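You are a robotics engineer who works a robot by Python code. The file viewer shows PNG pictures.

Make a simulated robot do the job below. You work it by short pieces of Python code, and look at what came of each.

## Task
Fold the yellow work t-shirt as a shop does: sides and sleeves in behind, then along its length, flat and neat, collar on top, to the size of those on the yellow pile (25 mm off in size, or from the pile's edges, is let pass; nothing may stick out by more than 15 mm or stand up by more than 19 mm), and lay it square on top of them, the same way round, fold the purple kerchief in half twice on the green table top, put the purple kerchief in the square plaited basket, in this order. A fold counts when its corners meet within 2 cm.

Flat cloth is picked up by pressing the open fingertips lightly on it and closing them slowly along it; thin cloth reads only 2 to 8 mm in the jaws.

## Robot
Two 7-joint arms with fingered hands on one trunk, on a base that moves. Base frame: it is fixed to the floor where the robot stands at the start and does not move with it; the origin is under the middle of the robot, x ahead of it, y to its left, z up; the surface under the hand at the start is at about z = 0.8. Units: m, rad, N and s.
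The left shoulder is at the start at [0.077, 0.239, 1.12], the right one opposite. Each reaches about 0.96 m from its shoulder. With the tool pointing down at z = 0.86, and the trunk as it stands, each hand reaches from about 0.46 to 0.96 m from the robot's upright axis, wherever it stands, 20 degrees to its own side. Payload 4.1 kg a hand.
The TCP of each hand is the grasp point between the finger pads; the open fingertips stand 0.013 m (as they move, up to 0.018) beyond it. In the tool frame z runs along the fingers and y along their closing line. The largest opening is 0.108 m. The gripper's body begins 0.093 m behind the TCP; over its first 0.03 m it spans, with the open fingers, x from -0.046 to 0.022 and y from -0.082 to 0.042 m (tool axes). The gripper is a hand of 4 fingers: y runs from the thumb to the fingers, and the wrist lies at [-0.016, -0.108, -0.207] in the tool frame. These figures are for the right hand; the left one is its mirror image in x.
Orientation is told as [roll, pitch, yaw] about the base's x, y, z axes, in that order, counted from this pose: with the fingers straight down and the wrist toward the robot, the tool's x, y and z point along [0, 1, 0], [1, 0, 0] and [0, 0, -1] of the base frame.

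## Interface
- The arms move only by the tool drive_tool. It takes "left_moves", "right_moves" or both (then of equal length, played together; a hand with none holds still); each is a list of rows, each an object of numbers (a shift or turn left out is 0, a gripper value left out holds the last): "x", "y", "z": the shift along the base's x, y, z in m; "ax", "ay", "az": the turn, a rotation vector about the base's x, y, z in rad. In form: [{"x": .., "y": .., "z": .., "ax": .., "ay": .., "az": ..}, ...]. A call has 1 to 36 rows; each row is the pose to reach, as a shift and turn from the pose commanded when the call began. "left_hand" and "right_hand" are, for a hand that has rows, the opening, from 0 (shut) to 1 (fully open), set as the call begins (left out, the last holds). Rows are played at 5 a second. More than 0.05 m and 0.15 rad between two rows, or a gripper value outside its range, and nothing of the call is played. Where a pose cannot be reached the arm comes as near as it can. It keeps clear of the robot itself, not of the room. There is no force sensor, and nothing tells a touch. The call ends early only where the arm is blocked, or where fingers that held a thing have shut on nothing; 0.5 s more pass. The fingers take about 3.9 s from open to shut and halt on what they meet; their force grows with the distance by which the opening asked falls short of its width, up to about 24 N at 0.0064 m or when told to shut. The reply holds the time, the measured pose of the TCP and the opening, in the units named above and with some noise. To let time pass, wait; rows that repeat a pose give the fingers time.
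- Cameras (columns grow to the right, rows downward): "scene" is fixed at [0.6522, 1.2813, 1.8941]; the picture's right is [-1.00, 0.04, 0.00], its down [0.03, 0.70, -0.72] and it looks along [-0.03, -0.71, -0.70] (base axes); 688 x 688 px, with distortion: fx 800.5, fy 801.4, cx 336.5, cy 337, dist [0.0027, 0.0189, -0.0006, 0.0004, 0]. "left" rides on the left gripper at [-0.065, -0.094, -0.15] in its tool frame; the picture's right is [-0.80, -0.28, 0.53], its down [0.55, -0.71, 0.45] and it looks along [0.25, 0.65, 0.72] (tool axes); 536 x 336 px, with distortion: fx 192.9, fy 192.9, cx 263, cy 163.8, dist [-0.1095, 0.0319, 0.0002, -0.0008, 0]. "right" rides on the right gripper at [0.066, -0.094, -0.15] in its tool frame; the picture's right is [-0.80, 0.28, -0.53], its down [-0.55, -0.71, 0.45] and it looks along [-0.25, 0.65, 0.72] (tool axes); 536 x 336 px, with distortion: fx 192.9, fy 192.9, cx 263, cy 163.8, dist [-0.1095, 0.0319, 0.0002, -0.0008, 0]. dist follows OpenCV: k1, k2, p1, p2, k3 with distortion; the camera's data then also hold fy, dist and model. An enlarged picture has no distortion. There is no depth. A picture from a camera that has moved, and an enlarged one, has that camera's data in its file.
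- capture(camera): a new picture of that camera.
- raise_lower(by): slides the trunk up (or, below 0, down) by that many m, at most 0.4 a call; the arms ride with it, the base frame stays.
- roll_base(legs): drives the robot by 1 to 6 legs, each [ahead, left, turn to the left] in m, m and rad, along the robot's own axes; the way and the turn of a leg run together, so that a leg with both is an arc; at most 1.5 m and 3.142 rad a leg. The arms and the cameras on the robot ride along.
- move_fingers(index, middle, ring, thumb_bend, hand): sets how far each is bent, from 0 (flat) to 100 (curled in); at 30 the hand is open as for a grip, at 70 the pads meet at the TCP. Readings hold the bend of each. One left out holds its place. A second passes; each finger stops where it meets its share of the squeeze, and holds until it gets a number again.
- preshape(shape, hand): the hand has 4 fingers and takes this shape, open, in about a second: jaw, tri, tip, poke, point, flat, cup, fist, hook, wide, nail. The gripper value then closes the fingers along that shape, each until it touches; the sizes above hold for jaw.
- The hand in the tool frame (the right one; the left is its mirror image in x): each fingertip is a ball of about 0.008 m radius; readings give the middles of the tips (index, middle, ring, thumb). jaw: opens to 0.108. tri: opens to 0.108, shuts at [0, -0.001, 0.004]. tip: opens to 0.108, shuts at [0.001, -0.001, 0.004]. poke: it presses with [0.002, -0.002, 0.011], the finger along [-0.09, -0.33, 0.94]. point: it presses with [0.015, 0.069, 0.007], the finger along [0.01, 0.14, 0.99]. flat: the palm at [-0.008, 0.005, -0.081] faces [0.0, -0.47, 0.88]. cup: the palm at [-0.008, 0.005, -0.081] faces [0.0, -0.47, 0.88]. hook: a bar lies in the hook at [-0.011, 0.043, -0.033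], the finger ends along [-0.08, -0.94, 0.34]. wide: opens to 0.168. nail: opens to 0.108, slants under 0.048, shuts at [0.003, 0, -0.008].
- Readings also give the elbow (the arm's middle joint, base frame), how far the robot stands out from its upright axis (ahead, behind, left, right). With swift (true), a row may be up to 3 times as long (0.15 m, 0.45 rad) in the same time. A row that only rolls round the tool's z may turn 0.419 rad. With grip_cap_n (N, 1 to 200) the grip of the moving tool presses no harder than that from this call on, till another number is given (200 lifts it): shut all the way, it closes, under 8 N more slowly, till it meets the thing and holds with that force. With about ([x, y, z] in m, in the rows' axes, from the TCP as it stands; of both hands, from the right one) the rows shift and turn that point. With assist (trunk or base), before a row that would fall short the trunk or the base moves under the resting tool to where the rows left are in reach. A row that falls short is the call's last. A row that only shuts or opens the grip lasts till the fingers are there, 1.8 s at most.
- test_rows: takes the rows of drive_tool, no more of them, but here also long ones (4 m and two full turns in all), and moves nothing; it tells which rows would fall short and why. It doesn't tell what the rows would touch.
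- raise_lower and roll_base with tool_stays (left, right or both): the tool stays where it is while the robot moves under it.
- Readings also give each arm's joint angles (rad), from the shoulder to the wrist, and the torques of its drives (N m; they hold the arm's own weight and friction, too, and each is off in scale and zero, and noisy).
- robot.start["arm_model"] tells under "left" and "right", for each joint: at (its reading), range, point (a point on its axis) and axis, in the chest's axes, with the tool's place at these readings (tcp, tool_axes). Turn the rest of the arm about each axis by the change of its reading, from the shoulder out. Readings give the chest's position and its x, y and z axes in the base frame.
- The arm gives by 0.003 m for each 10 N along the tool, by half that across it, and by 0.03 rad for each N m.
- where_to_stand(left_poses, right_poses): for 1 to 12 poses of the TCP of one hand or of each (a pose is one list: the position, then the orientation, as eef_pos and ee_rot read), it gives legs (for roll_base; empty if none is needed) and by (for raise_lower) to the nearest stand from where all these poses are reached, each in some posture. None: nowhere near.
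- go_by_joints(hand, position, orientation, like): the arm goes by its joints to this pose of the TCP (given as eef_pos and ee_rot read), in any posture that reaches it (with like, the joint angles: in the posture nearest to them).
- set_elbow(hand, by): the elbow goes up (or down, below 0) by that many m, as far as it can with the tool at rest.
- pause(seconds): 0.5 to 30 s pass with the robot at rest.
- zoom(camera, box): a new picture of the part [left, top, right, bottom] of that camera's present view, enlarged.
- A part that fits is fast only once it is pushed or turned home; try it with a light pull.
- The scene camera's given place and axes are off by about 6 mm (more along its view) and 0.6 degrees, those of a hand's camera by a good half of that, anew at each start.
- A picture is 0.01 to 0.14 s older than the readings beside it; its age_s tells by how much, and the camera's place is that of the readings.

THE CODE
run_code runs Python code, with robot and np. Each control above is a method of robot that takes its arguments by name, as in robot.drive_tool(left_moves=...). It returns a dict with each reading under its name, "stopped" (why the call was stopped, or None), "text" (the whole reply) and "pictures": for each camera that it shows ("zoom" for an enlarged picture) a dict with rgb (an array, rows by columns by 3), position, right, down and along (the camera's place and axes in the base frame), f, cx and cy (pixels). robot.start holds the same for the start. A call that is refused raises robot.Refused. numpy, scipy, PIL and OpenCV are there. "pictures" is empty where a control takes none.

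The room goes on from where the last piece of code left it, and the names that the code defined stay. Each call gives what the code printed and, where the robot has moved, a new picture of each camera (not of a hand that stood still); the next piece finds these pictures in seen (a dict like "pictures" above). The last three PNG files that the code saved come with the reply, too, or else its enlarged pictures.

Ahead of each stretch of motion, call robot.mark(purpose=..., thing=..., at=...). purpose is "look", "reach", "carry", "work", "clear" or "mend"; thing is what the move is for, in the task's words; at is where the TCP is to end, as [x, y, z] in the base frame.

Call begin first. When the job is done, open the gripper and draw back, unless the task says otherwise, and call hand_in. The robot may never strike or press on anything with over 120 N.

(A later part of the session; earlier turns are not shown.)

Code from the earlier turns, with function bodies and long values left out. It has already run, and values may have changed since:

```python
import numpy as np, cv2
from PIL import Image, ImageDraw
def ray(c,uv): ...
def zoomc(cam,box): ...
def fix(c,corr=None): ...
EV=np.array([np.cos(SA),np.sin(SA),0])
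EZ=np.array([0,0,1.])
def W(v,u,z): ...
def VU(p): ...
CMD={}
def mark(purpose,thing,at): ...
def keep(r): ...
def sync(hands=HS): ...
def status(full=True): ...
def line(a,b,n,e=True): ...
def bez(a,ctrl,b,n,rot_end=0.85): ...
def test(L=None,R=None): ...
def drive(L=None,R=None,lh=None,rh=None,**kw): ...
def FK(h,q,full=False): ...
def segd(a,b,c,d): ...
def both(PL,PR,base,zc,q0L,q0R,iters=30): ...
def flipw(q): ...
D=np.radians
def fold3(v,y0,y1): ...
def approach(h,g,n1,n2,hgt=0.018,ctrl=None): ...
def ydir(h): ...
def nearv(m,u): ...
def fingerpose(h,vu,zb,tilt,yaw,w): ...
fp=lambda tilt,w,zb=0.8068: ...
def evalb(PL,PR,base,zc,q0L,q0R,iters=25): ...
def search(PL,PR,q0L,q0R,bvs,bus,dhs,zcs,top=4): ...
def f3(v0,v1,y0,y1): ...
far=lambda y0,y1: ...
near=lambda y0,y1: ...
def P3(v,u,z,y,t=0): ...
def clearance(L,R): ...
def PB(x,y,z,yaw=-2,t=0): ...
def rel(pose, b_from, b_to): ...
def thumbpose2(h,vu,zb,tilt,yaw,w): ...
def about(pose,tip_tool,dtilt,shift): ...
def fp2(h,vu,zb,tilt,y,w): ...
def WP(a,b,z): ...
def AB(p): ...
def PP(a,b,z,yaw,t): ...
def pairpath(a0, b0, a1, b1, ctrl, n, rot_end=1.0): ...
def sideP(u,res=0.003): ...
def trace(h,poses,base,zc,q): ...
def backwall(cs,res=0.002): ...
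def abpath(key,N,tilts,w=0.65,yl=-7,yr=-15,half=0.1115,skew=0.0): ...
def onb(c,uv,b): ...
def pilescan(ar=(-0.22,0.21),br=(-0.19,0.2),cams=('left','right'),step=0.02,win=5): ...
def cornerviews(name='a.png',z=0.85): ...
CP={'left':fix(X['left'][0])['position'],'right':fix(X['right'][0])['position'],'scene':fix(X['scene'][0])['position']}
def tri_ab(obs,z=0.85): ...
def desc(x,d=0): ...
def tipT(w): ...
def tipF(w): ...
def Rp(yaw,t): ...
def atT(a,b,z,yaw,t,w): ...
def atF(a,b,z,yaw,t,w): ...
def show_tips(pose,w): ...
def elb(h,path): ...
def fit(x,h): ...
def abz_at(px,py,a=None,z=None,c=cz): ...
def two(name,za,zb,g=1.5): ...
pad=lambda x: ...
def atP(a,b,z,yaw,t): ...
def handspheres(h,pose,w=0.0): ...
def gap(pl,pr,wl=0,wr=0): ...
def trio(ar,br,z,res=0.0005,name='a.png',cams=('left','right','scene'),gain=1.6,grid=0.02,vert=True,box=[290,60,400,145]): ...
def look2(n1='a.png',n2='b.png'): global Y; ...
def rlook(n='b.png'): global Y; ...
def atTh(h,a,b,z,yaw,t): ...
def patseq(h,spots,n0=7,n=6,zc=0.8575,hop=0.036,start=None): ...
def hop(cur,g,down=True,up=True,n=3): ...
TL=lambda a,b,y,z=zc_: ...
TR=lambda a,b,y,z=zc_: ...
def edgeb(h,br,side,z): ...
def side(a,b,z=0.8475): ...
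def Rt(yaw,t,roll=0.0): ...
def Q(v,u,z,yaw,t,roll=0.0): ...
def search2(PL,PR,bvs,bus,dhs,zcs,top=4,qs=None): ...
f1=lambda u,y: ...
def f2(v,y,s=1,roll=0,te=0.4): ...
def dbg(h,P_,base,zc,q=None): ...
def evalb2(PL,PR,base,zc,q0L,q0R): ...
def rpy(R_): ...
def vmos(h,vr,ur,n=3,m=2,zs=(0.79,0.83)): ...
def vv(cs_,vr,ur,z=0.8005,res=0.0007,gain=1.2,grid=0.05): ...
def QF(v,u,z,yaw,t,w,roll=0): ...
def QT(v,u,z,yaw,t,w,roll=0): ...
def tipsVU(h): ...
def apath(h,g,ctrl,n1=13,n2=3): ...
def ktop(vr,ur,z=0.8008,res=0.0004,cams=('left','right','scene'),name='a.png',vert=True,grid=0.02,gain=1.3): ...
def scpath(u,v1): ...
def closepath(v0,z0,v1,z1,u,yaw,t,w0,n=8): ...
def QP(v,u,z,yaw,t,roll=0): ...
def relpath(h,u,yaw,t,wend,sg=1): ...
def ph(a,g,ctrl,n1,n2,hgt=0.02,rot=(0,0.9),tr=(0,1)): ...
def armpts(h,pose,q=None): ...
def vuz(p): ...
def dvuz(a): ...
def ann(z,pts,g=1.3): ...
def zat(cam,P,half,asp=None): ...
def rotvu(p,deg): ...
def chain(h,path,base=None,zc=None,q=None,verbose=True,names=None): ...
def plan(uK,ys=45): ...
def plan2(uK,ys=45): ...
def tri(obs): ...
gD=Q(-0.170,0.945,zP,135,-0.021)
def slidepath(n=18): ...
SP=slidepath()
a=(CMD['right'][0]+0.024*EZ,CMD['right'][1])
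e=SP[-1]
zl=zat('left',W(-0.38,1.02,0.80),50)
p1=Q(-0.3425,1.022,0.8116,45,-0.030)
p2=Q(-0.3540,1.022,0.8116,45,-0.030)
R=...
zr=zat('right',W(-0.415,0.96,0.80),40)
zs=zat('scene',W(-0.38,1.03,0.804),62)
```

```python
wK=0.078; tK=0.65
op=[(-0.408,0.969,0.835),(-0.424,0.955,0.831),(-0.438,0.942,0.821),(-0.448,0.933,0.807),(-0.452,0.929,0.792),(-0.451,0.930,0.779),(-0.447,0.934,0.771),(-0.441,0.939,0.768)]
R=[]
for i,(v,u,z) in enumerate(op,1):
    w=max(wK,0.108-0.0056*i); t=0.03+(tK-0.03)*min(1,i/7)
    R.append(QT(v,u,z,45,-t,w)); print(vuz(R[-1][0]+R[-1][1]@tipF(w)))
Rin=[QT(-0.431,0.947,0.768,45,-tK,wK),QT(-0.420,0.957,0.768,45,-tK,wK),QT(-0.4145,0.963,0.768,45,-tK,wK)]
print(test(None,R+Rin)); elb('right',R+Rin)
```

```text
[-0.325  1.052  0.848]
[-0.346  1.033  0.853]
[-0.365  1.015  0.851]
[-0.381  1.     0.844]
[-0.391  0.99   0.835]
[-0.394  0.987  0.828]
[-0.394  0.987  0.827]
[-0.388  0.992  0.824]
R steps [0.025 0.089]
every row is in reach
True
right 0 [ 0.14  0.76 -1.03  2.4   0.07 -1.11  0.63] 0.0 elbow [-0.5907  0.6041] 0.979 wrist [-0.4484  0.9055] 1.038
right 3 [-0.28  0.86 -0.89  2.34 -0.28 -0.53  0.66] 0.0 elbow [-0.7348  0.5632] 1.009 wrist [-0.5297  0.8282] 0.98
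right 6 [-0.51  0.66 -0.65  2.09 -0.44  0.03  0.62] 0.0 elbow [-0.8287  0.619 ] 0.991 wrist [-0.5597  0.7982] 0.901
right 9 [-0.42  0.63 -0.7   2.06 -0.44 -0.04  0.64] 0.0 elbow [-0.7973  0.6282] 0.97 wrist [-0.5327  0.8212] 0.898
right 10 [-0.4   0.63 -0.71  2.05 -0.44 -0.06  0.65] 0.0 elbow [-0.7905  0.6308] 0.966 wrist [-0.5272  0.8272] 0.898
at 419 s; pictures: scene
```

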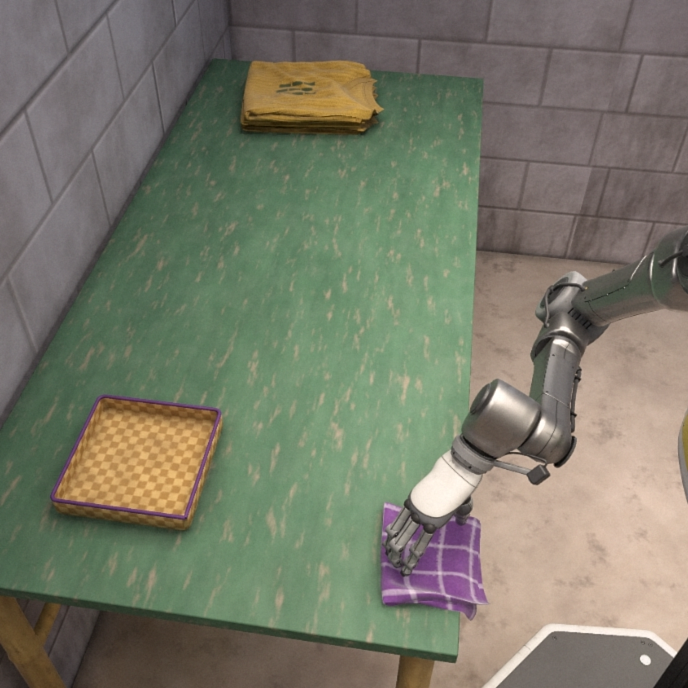

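```python
wK=0.048; tK=0.88
op=[(-0.404,0.972,0.835),(-0.417,0.961,0.833),(-0.430,0.949,0.827),(-0.441,0.939,0.818),(-0.449,0.932,0.806),(-0.453,0.928,0.794),(-0.454,0.927,0.783),(-0.452,0.929,0.776),(-0.449,0.932,0.772),(-0.445,0.935,0.770),(-0.441,0.939,0.770)]
R=[]
for i,(v,u,z) in enumerate(op,1):
    w=max(wK,0.108-0.0056*i); t=0.03+(tK-0.03)*min(1,i/10)
    R.append(QT(v,u,z,45,-t,w)); print(vuz(R[-1][0]+R[-1][1]@tipF(w)))
Rin=[QT(-0.431,0.947,0.770,45,-tK,wK),QT(-0.420,0.957,0.770,45,-tK,wK),QT(-0.4135,0.963,0.770,45,-tK,wK)]
ok=test(None,R+Rin); elb('right',R+Rin)
if ok:
    mark('reach','purple kerchief, corner stack',Rin[-1][0])
    r=drive(None,R,None,wK/0.108)
    status(False); print(tipsVU('right'))
    zr=zat('right',W(-0.42,0.96,0.79),45); Image.fromarray(np.clip(zr['rgb']*1.4,0,255).astype(np.uint8)).resize((1340,830),Image.LANCZOS).save('c.png')
    zs=zat('scene',W(-0.39,1.0,0.804),62); Image.fromarray(zs['rgb']).save('b.png')
```

```text
[-0.321  1.055  0.848]
[-0.339  1.039  0.854]
[-0.357  1.022  0.856]
[-0.374  1.006  0.854]
[-0.388  0.993  0.847]
[-0.398  0.983  0.84 ]
[-0.405  0.976  0.832]
[-0.409  0.972  0.827]
[-0.412  0.969  0.824]
[-0.414  0.966  0.822]
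[-0.412  0.968  0.819]
R steps [0.022 0.085]
every row is in reach
right 0 [ 0.15  0.75 -1.03  2.39  0.08 -1.12  0.63] 0.0 elbow [-0.5855  0.6075] 0.978 wrist [-0.4439  0.909 ] 1.038
right 3 [-0.23  0.87 -0.91  2.37 -0.25 -0.61  0.66] 0.0 elbow [-0.7178  0.5634] 1.006 wrist [-0.521  0.836] 0.993
right 6 [-0.54  0.71 -0.65  2.14 -0.44 -0.01  0.63] 0.0 elbow [-0.8325  0.6062] 1.003 wrist [-0.567   0.7909] 0.915
right 9 [-0.6   0.52 -0.52  1.92 -0.4   0.44  0.49] 0.0 elbow [-0.8683  0.665 ] 0.981 wrist [-0.5813  0.7756] 0.847
right 12 [-0.54  0.49 -0.55  1.9  -0.4   0.38  0.5 ] 0.0 elbow [-0.8462  0.6737] 0.963 wrist [-0.5572  0.7967] 0.845
right 13 [-0.52  0.48 -0.56  1.9  -0.4   0.36  0.5 ] 0.0 elbow [-0.84    0.6764] 0.959 wrist [-0.5507  0.8027] 0.845
t 421.9 stopped None base vu [-0.7692  1.0754] dh 0.079 chest z 1.2686
  left vu [-0.2707  1.4018] z 0.9602 rot [-0.002 -0.302 -0.545] w 0.0432 err [-0.0003  0.0019  0.0002] tipz [0.9577 0.9569 0.9615 0.9401]
  right vu [-0.4282  0.9532] z 0.7976 rot [ 0.005 -0.88   0.586] w 0.0483 err [0.0002 0.0014 0.001 ] tipz [0.8106 0.8114 0.8139 0.7642]
[[-0.4186  0.9761  0.8186]
 [-0.4046  0.9625  0.8194]
 [-0.394   0.9485  0.8219]
 [-0.4396  0.9379  0.7722]]
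at 422 s; pictures: scene, right, c.png, b.png
```

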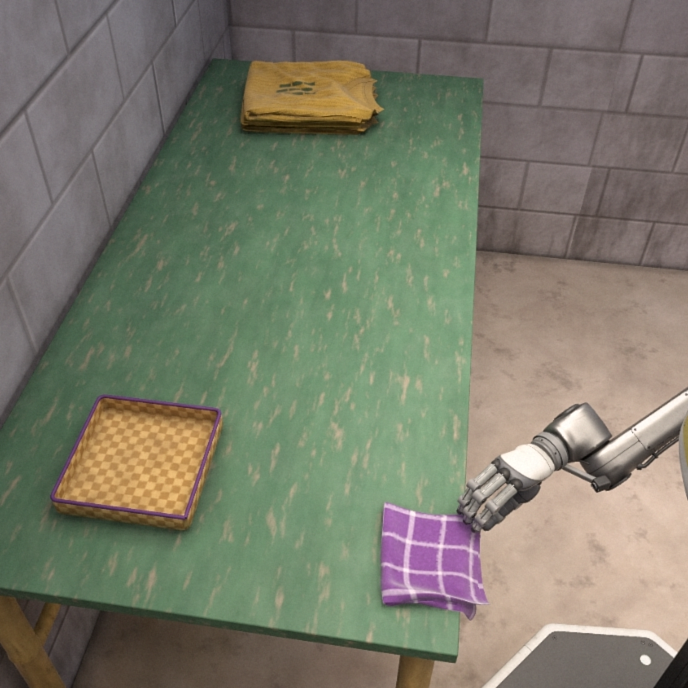

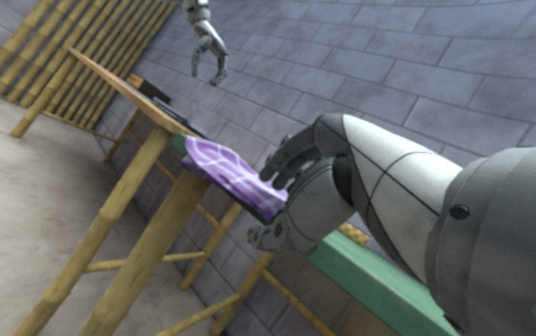

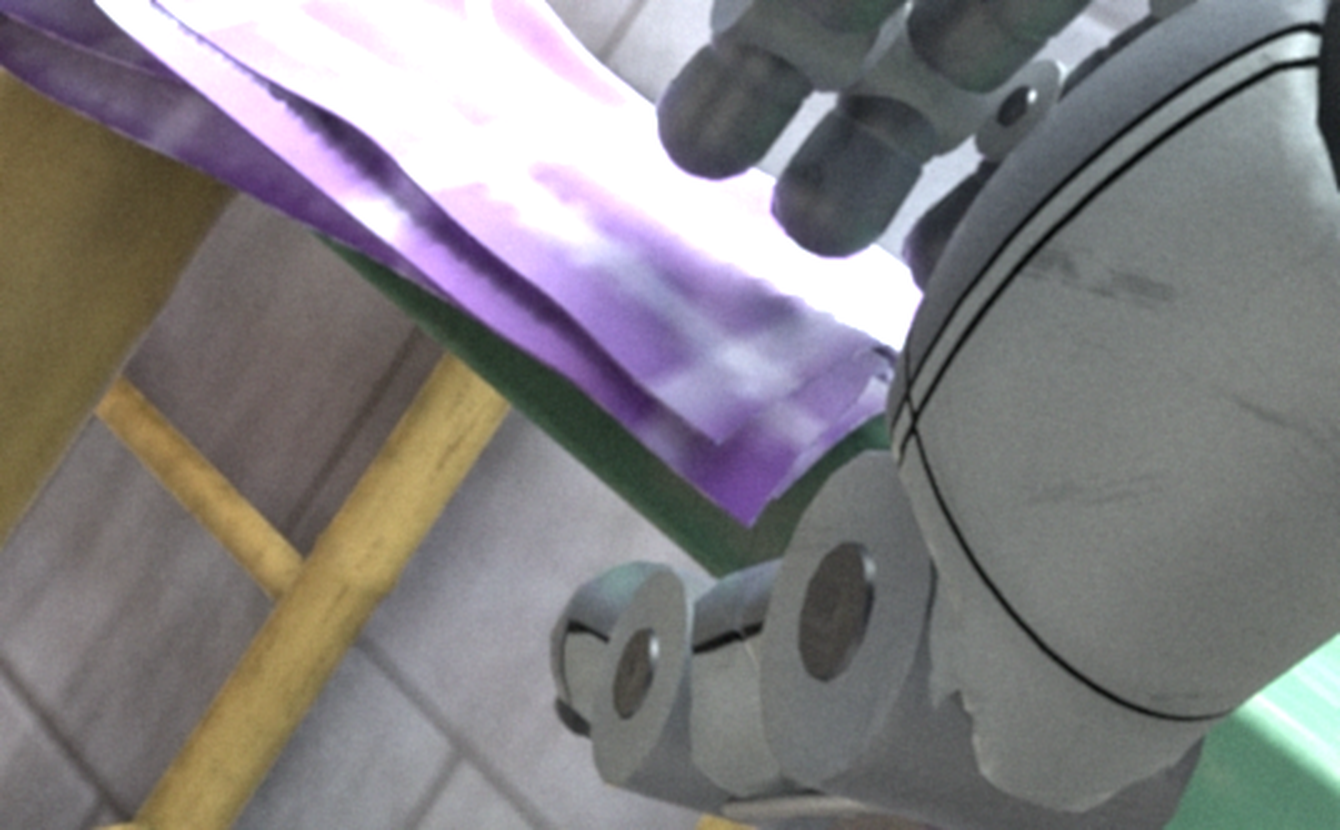

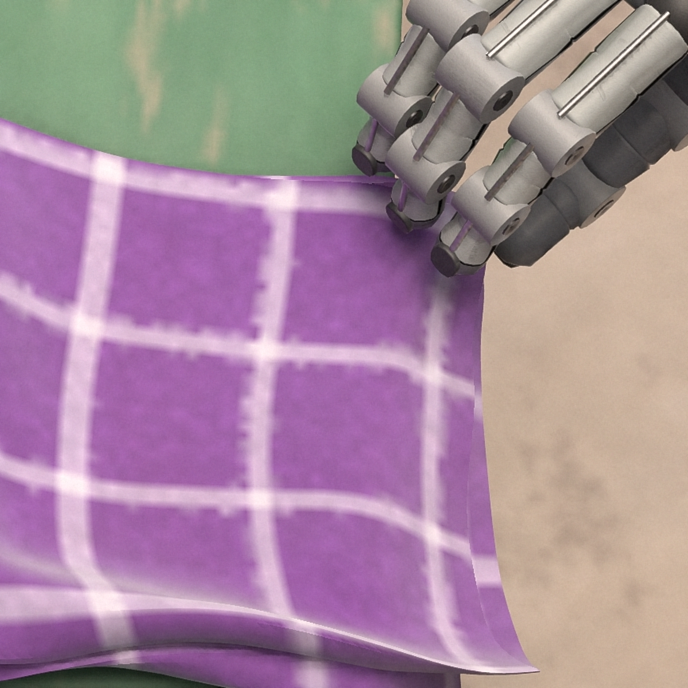

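```python
def tri2(rays):
    A_=np.zeros((3,3)); b_=np.zeros(3)
    for o,d in rays:
        d=d/np.linalg.norm(d); M=np.eye(3)-np.outer(d,d); A_+=M; b_+=M@o
    P=np.linalg.solve(A_,b_); return P,[round(float(np.linalg.norm(np.cross(P-o,d/np.linalg.norm(d)))),4) for o,d in rays]
c=fix(zr); sx=zr['rgb'].shape[1]/1340; sy=zr['rgb'].shape[0]/830
print('cam',vuz(c['position']))
o1=CP['right']
for name,px,vu in (('TL',(750,526),(-0.4295,0.9455)),('BL',(718,443),(-0.4295,0.9545))):
    d=ray(c,np.array([[px[0]*sx,px[1]*sy]]))[0]
    P,res=tri2([(c['position'],d),(o1,W(vu[0],vu[1],0.8008)-o1)]); print(name,vuz(P),res)
# points of other edges, cut with vertical planes
for name,px in (('lower edge vanishes',(455,302)),('lower edge',(320,232)),('side layer',(778,498)),('side layer2',(885,410)),('table bottom edge',(720,578))):
    d=ray(c,np.array([[px[0]*sx,px[1]*sy]]))[0]
    print(name,[vuz(c['position']+d*((v-VU(c['position'])[0])/(d@EV))) for v in (-0.401,-0.412,-0.42)])
zr2=zat('right',W(-0.42,0.955,0.788),28); Image.fromarray(np.clip(zr2['rgb']*1.2,0,255).astype(np.uint8)).resize((1340,830),Image.LANCZOS).save('c.png')
zr3=zoomc('right',[165,120,305,235]); Image.fromarray(np.clip(zr3['rgb']*1.1,0,255).astype(np.uint8)).resize((1340,830),Image.LANCZOS).save('b.png')
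```

```text
cam [-0.603  0.878  0.82 ]
TL [-0.426  0.941  0.786] [0.0002, 0.0002]
BL [-0.426  0.951  0.79 ] [0.0012, 0.0012]
lower edge vanishes [array([-0.401,  1.003,  0.779]), array([-0.412,  0.996,  0.781]), array([-0.42 ,  0.991,  0.783])]
lower edge [array([-0.401,  1.029,  0.774]), array([-0.412,  1.021,  0.776]), array([-0.42 ,  1.015,  0.778])]
side layer [array([-0.401,  0.949,  0.786]), array([-0.412,  0.945,  0.787]), array([-0.42 ,  0.943,  0.789])]
side layer2 [array([-0.401,  0.944,  0.802]), array([-0.412,  0.94 ,  0.803]), array([-0.42 ,  0.938,  0.804])]
table bottom edge [array([-0.401,  0.95 ,  0.774]), array([-0.412,  0.946,  0.776]), array([-0.42 ,  0.943,  0.778])]
at 422 s; pictures: c.png, b.png
```

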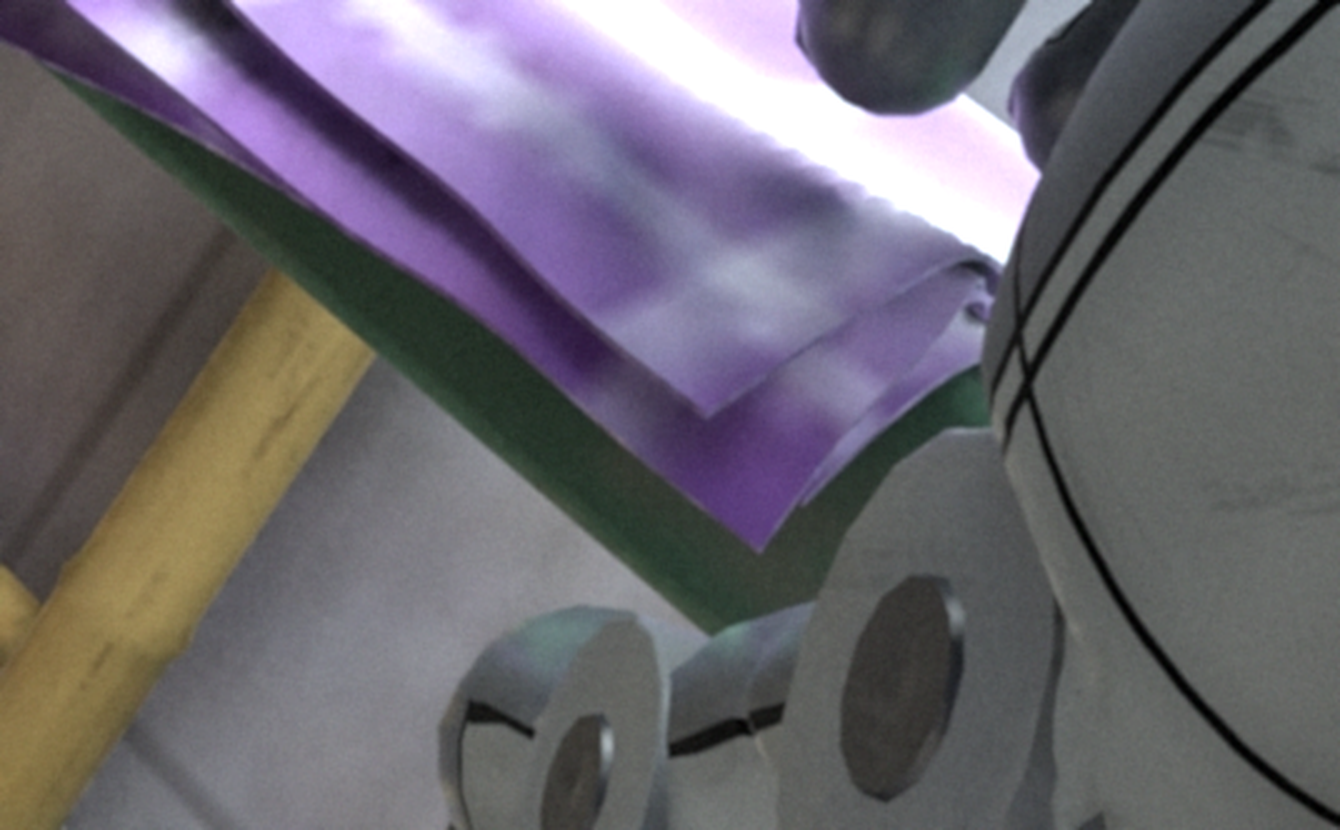

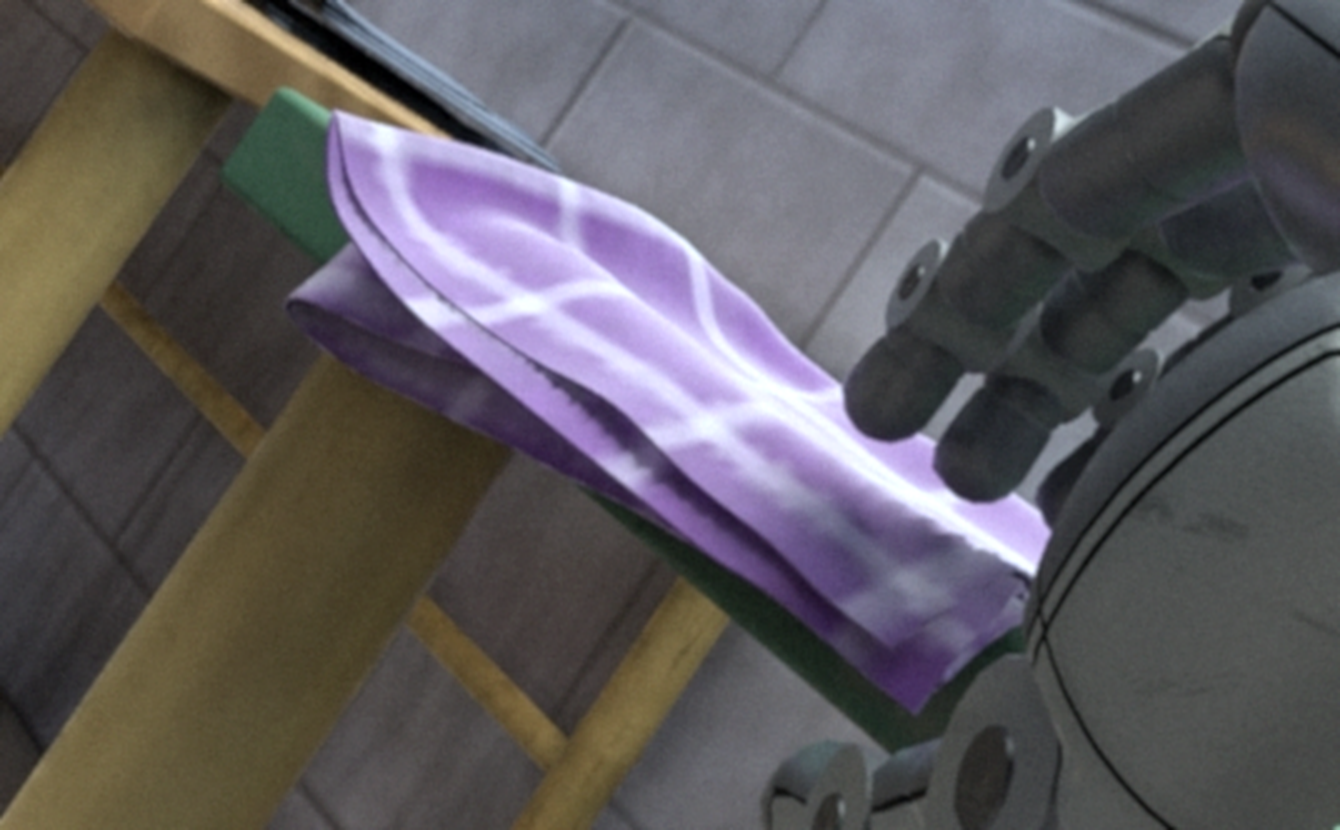

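```python
tK=0.92
tp=[(-0.434,0.945,0.767),(-0.424,0.953,0.766),(-0.416,0.960,0.766),(-0.4130,0.962,0.769),(-0.4133,0.962,0.777),(-0.4152,0.962,0.785),(-0.4162,0.962,0.792),(-0.4155,0.962,0.799),(-0.4135,0.962,0.8045)]
R=[QT(v,u,z,45,-tK,wK) for v,u,z in tp]
if test(None,R):
    mark('reach','purple kerchief, corner stack',R[-1][0])
    r=drive(None,R)
    status(False); print(tipsVU('right'))
    zr=zat('right',W(-0.415,0.955,0.815),32); Image.fromarray(np.clip(zr['rgb']*1.2,0,255).astype(np.uint8)).resize((1340,830),Image.LANCZOS).save('c.png')
    zr3=zoomc('right',[165,135,305,250]); Image.fromarray(np.clip(zr3['rgb']*1.1,0,255).astype(np.uint8)).resize((1072,664),Image.LANCZOS).save('a.png')
    zs=zat('scene',W(-0.39,1.0,0.804),62); Image.fromarray(zs['rgb']).save('b.png')
```

```text
R steps [0.013 0.04 ]
every row is in reach
t 424.2 stopped None base vu [-0.7692  1.0754] dh 0.079 chest z 1.2686
  left vu [-0.2708  1.4019] z 0.9603 rot [-0.002 -0.302 -0.545] w 0.0432 err [-0.0004  0.002   0.0003] tipz [0.9578 0.957  0.9616 0.9402]
  right vu [-0.4018  0.9747] z 0.8330 rot [-0.005 -0.918  0.593] w 0.0483 err [-0.0001  0.0008  0.0012] tipz [0.8468 0.8477 0.8503 0.7989]
[[-0.3928  0.9971  0.8548]
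 [-0.3788  0.9835  0.8557]
 [-0.3683  0.9694  0.8583]
 [-0.4123  0.9601  0.8069]]
at 424 s; pictures: scene, right, c.png, a.png, b.png
```

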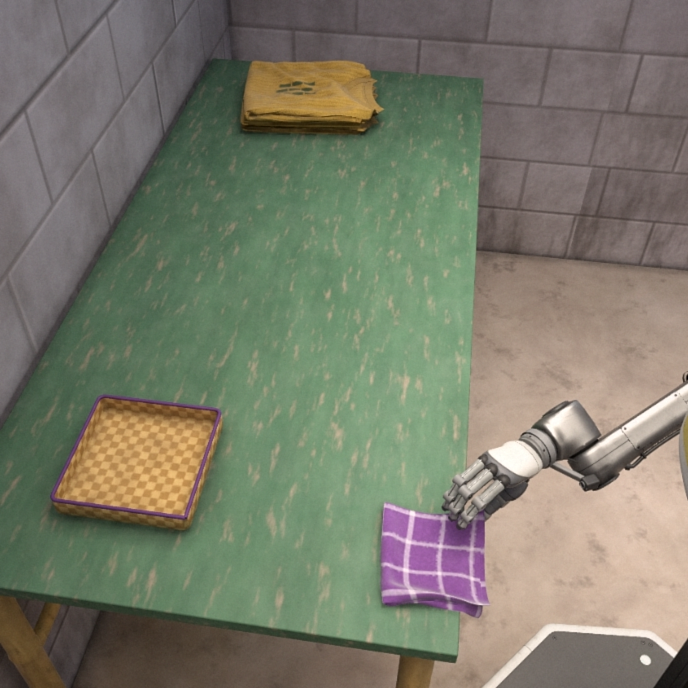

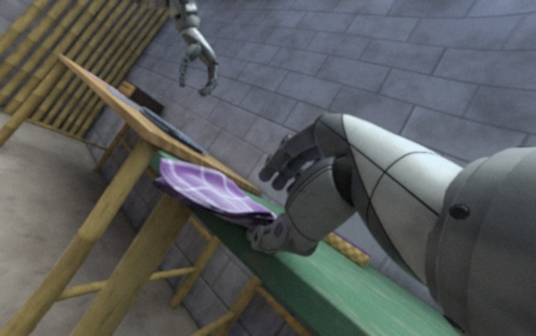

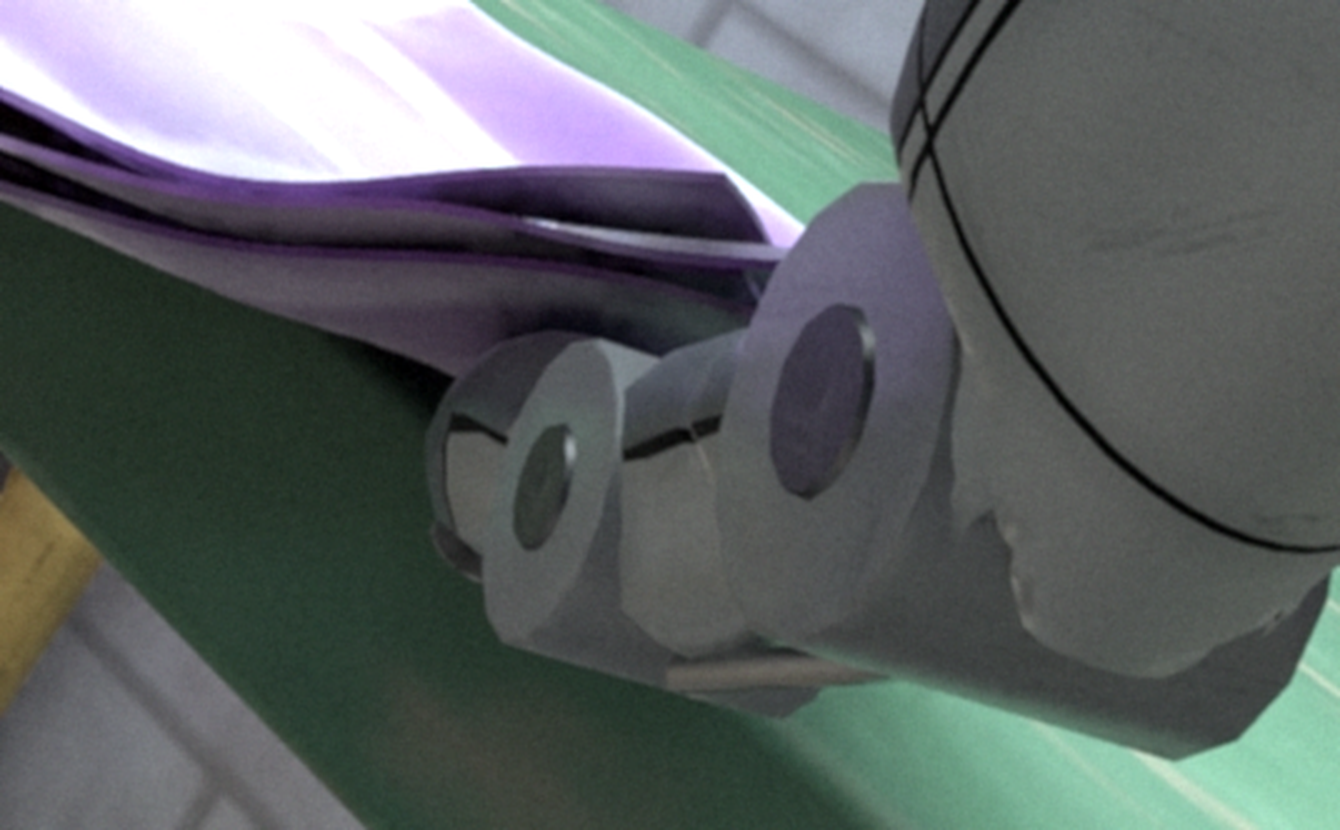

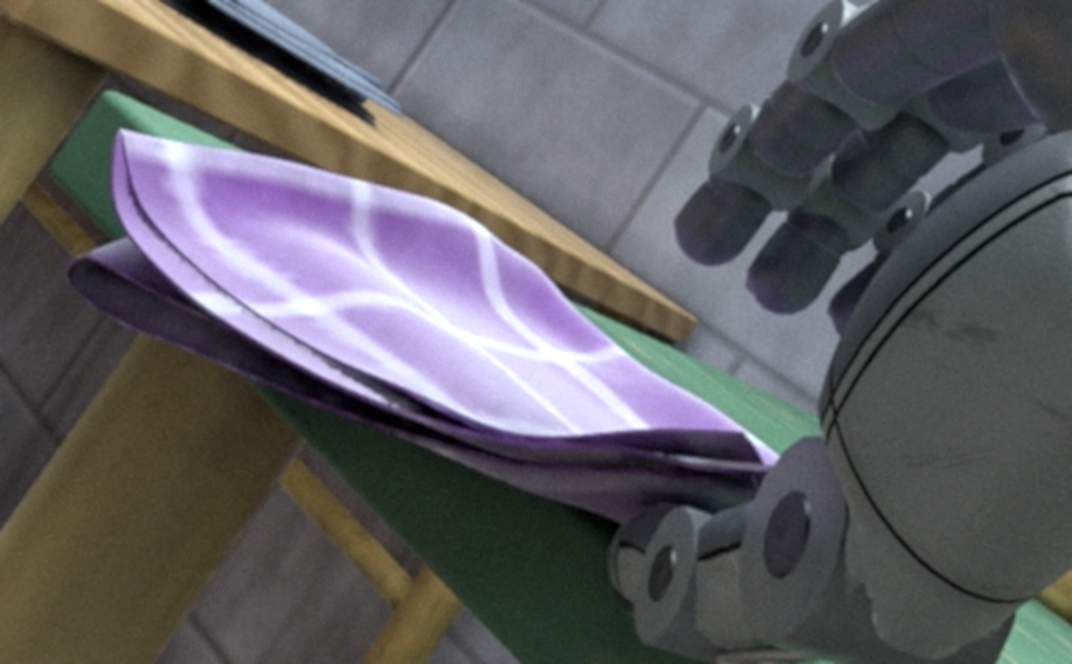

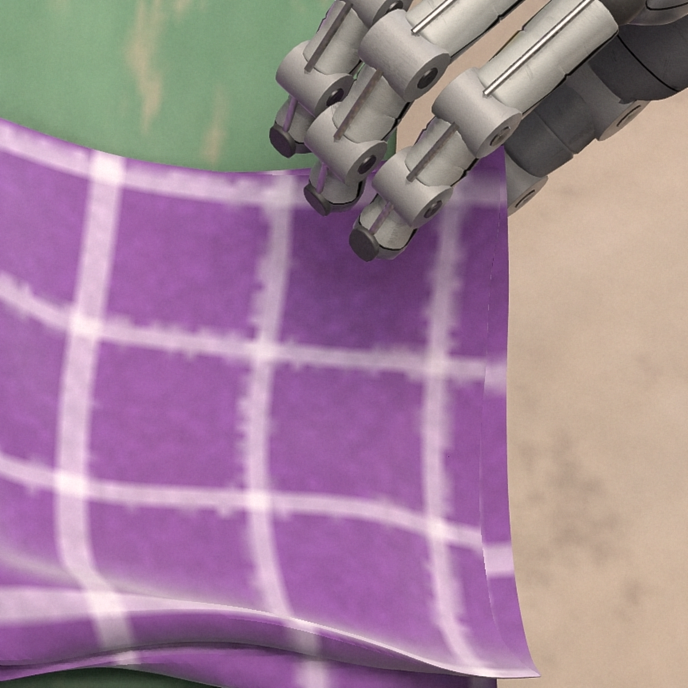

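```python
R=[]
for i in range(1,11):
    w=max(0,wK-0.0056*i); k=1-w/wK
    R.append(QT(-0.4135+0.002*k,0.962-0.0005*k,0.8045+0.002*k,45,-tK,w))
mark('reach','purple kerchief, corner stack',R[-1][0])
r=drive(None,R,None,0)
status(False); print(tipsVU('right'))
zr=zat('right',W(-0.41,0.962,0.815),32); Image.fromarray(np.clip(zr['rgb']*1.3,0,255).astype(np.uint8)).resize((1340,830),Image.LANCZOS).save('c.png')
zs=zat('scene',W(-0.39,1.0,0.804),62); Image.fromarray(zs['rgb']).save('b.png')
p=CMD['right'][0]+CMD['right'][1]@np.array([0,0,0.004]); print(vuz(p))
```

```text
t 426.6 stopped None base vu [-0.7692  1.0754] dh 0.079 chest z 1.2686
  left vu [-0.2709  1.402 ] z 0.9603 rot [-0.002 -0.302 -0.545] w 0.0432 err [-0.0005  0.0021  0.0003] tipz [0.9578 0.957  0.9616 0.9402]
  right vu [-0.4098  0.9645] z 0.8160 rot [-0.005 -0.92   0.593] w 0.0 err [0.0002 0.0013 0.0013] tipz [0.8066 0.8075 0.8091 0.7938]
[[-0.4122  0.9748  0.8146]
 [-0.398   0.9618  0.8155]
 [-0.3899  0.9456  0.8171]
 [-0.4129  0.9616  0.8018]]
[-0.408  0.965  0.812]
at 427 s; pictures: scene, right, c.png, b.png
```

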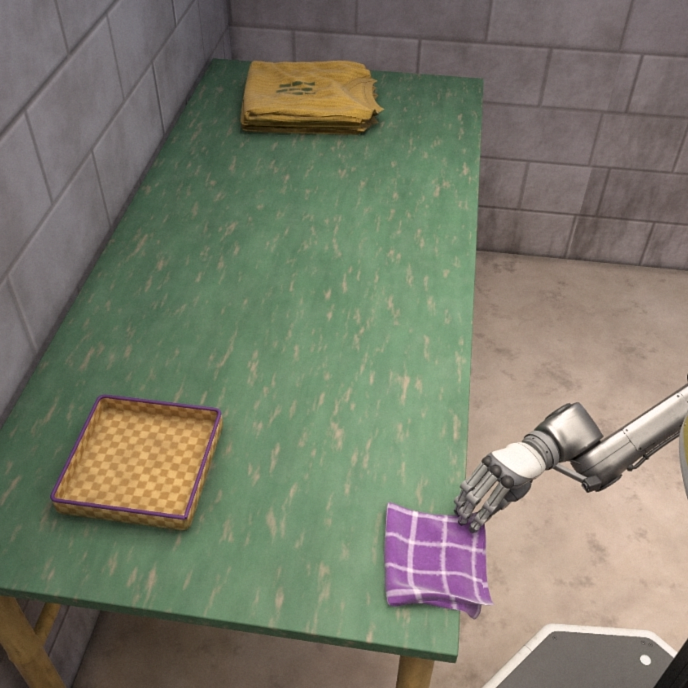

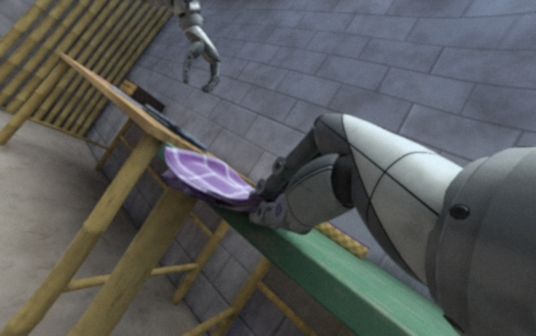

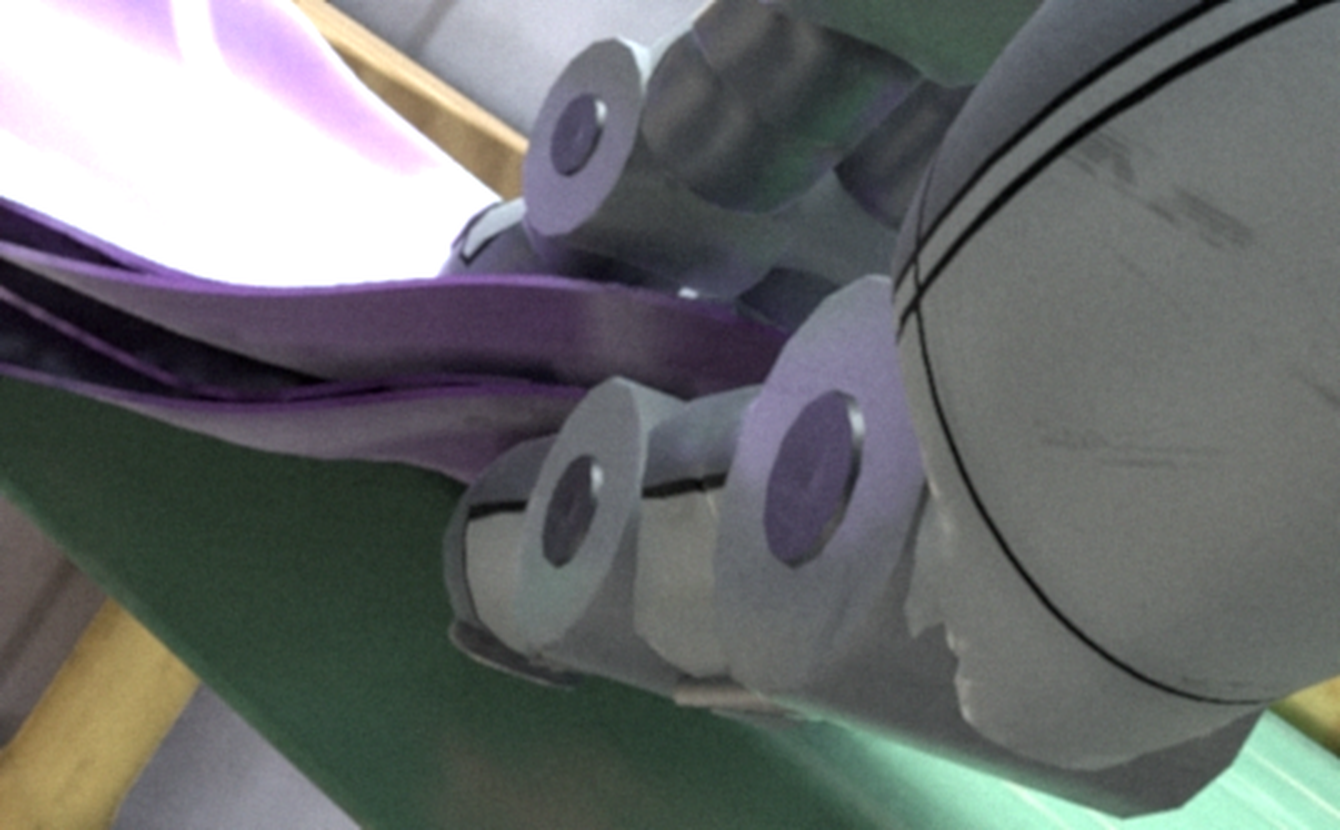

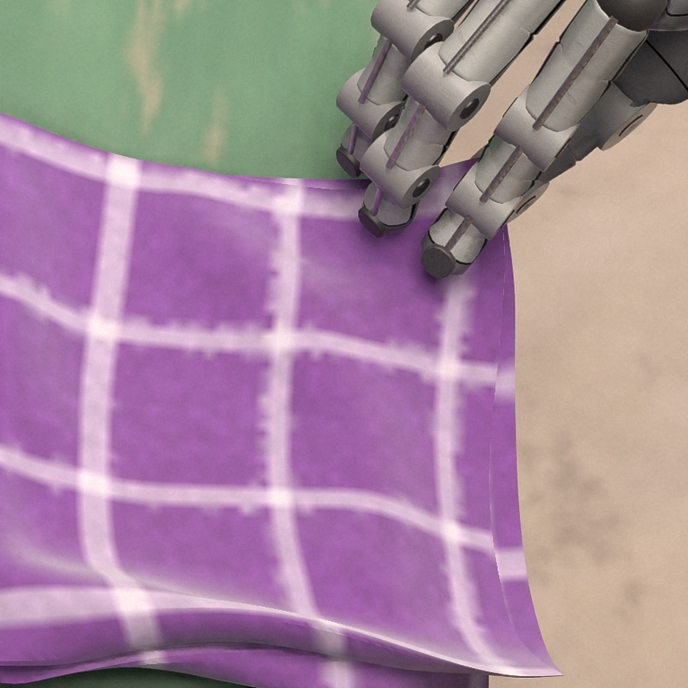

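```python
mark('carry','purple kerchief, to the basket',W(0.075,0.875,0.84))
keep(robot.raise_lower(by=0.065)); sync(); status(False); print(tipsVU('right'))
p=CMD['right'][0]+CMD['right'][1]@np.array([0,0,0.004]); p0=VU(p); print(vuz(p))
d=np.array([np.cos(D(48)),np.sin(D(48))])
lift=[(0.010,0.893,-0.86),(0.027,0.912,-0.77),(0.050,0.932,-0.67),(0.077,0.953,-0.57),(0.105,0.974,-0.49),(0.132,0.995,-0.43),(0.157,1.016,-0.38),(0.180,1.036,-0.35),(0.201,1.054,-0.33)]
R=[QP(*(p0+s*d),z,45,t) for s,z,t in lift]
over=QP(0.160,0.975,1.078,30,-0.55)
R+=bez(R[-1],[W(-0.21,1.15,1.10),W(0.02,1.03,1.085)],over,17,rot_end=0.95)
print(test(None,R)); elb('right',R)
print([float(gap(CMD['left'],b,0.045,0)[0]) for b in R[::3]])
zs=zat('scene',W(-0.37,1.02,0.83),75); Image.fromarray(zs['rgb']).save('b.png')
```

```text
t 428.5 stopped None base vu [-0.7692  1.0754] dh 0.079 chest z 1.3342
  left vu [-0.2706  1.4018] z 1.0244 rot [-0.002 -0.302 -0.545] w 0.0432 err [0. 0. 0.] tipz [1.0219 1.0211 1.0257 1.0043]
  right vu [-0.4098  0.964 ] z 0.8798 rot [-0.005 -0.918  0.593] w 0.0 err [0. 0. 0.] tipz [0.8693 0.8704 0.8729 0.8576]
[[-0.4154  0.9742  0.8773]
 [-0.3972  0.9625  0.8784]
 [-0.3899  0.9451  0.8809]
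 [-0.4129  0.961   0.8656]]
[-0.408  0.966  0.877]
R steps [0.04 0.1 ]
every row is in reach
True
right 0 [-0.53  0.56 -0.58  2.03 -0.37  0.25  0.51] 0.0 elbow [-0.8407  0.6528] 1.038 wrist [-0.5522  0.7992] 0.949
right 3 [-0.12  0.76 -0.9   2.34 -0.33 -0.54  0.73] 0.0 elbow [-0.6826  0.5941] 1.04 wrist [-0.4893  0.8671] 1.072
right 6 [ 0.37  0.69 -1.04  2.43  0.01 -1.11  0.78] 0.0 elbow [-0.5063  0.6414] 1.053 wrist [-0.4173  0.9451] 1.172
right 9 [ 0.58  0.61 -1.01  2.38  0.18 -1.27  0.82] 0.0 elbow [-0.4341  0.6857] 1.076 wrist [-0.3776  0.9868] 1.221
right 12 [ 0.63  0.6  -0.97  2.3   0.2  -1.22  0.83] 0.0 elbow [-0.4183  0.6912] 1.087 wrist [-0.3432  0.9902] 1.229
right 15 [ 0.68  0.64 -0.88  2.12  0.27 -1.06  0.79] 0.0 elbow [-0.4034  0.6826] 1.109 wrist [-0.2721  0.9714] 1.23
right 18 [ 0.75  0.67 -0.82  1.84  0.38 -0.82  0.71] 0.0 elbow [-0.3849  0.6789] 1.134 wrist [-0.1765  0.9331] 1.222
right 21 [ 0.86  0.66 -0.82  1.49  0.52 -0.59  0.59] 0.0 elbow [-0.3579  0.694 ] 1.163 wrist [-0.0848  0.8925] 1.211
right 24 [ 0.98  0.62 -0.88  1.18  0.7  -0.41  0.45] 0.0 elbow [-0.3309  0.7205] 1.192 wrist [-0.0215  0.8655] 1.202
right 25 [ 1.02  0.62 -0.93  1.11  0.79 -0.36  0.4 ] 0.0 elbow [-0.323   0.7276] 1.204 wrist [-0.0072  0.8596] 1.201
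[0.423, 0.347, 0.265, 0.225, 0.227, 0.27, 0.342, 0.399, 0.444]
at 429 s; pictures: scene, right, left, b.png
```

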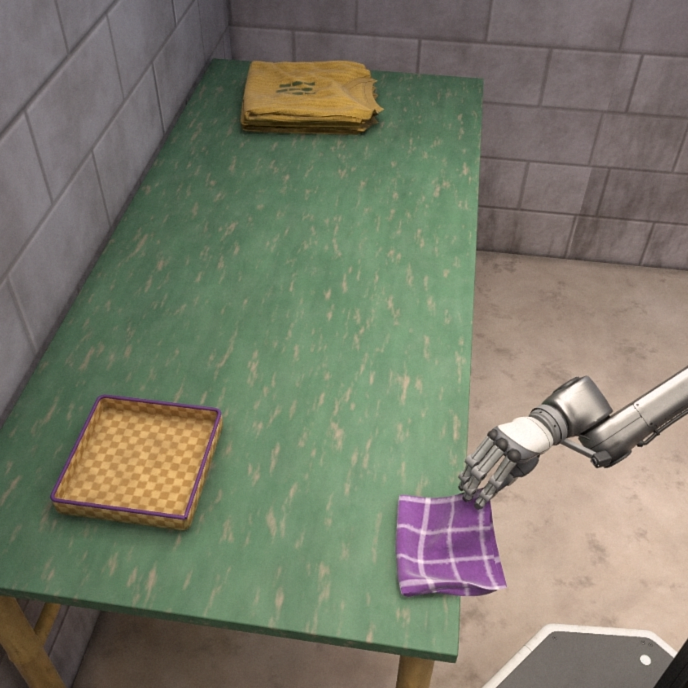

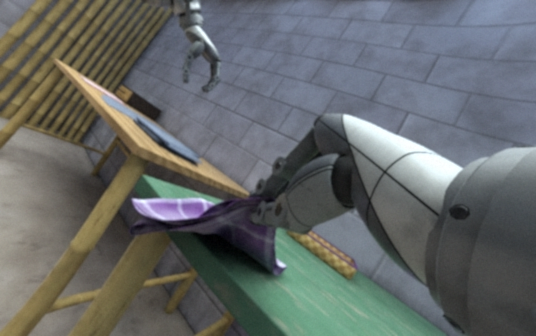

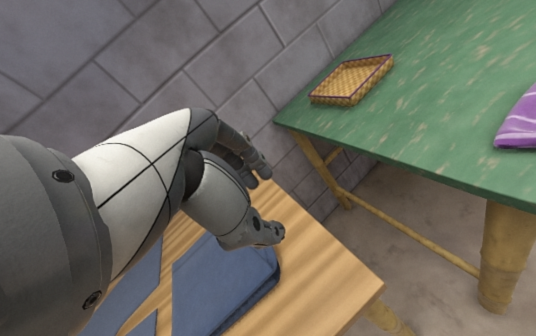

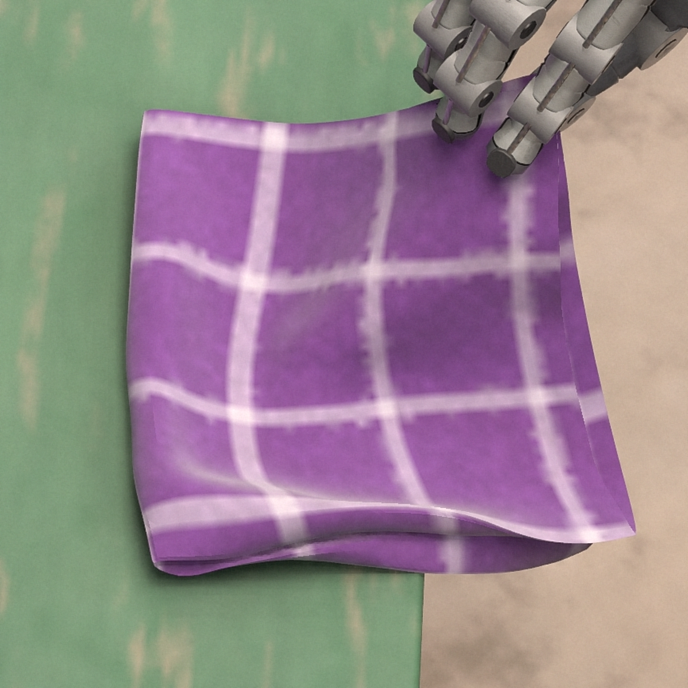

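```python
mark('carry','purple kerchief, to the basket',W(0.075,0.875,0.84))
r=drive(None,R)
status(False); print(tipsVU('right'))
zs=zat('scene',W(0.15,0.96,0.93),115); Image.fromarray(zs['rgb']).save('b.png')
zl=zat('left',W(0.16,0.97,0.94),62); Image.fromarray(zl['rgb']).resize((1072,664),Image.LANCZOS).save('a.png')
zr=zoomc('right',[130,120,400,330]); Image.fromarray(np.clip(zr['rgb']*1.3,0,255).astype(np.uint8)).resize((1072,664),Image.LANCZOS).save('c.png')
```

```text
t 435.1 stopped None base vu [-0.7692  1.0754] dh 0.079 chest z 1.3341
  left vu [-0.2705  1.4022] z 1.0251 rot [-0.002 -0.302 -0.545] w 0.0432 err [0.0001 0.0004 0.0007] tipz [1.0226 1.0218 1.0264 1.005 ]
  right vu [0.1575 0.9751] z 1.0820 rot [ 0.002 -0.553  0.335] w 0.0 err [-0.0004  0.0012  0.0006] tipz [1.0705 1.0698 1.0746 1.0623]
[[0.1548 0.9839 1.0785]
 [0.1684 0.97   1.0778]
 [0.1724 0.9519 1.0826]
 [0.1496 0.9706 1.0703]]
at 436 s; pictures: scene, right, b.png, a.png, c.png
```

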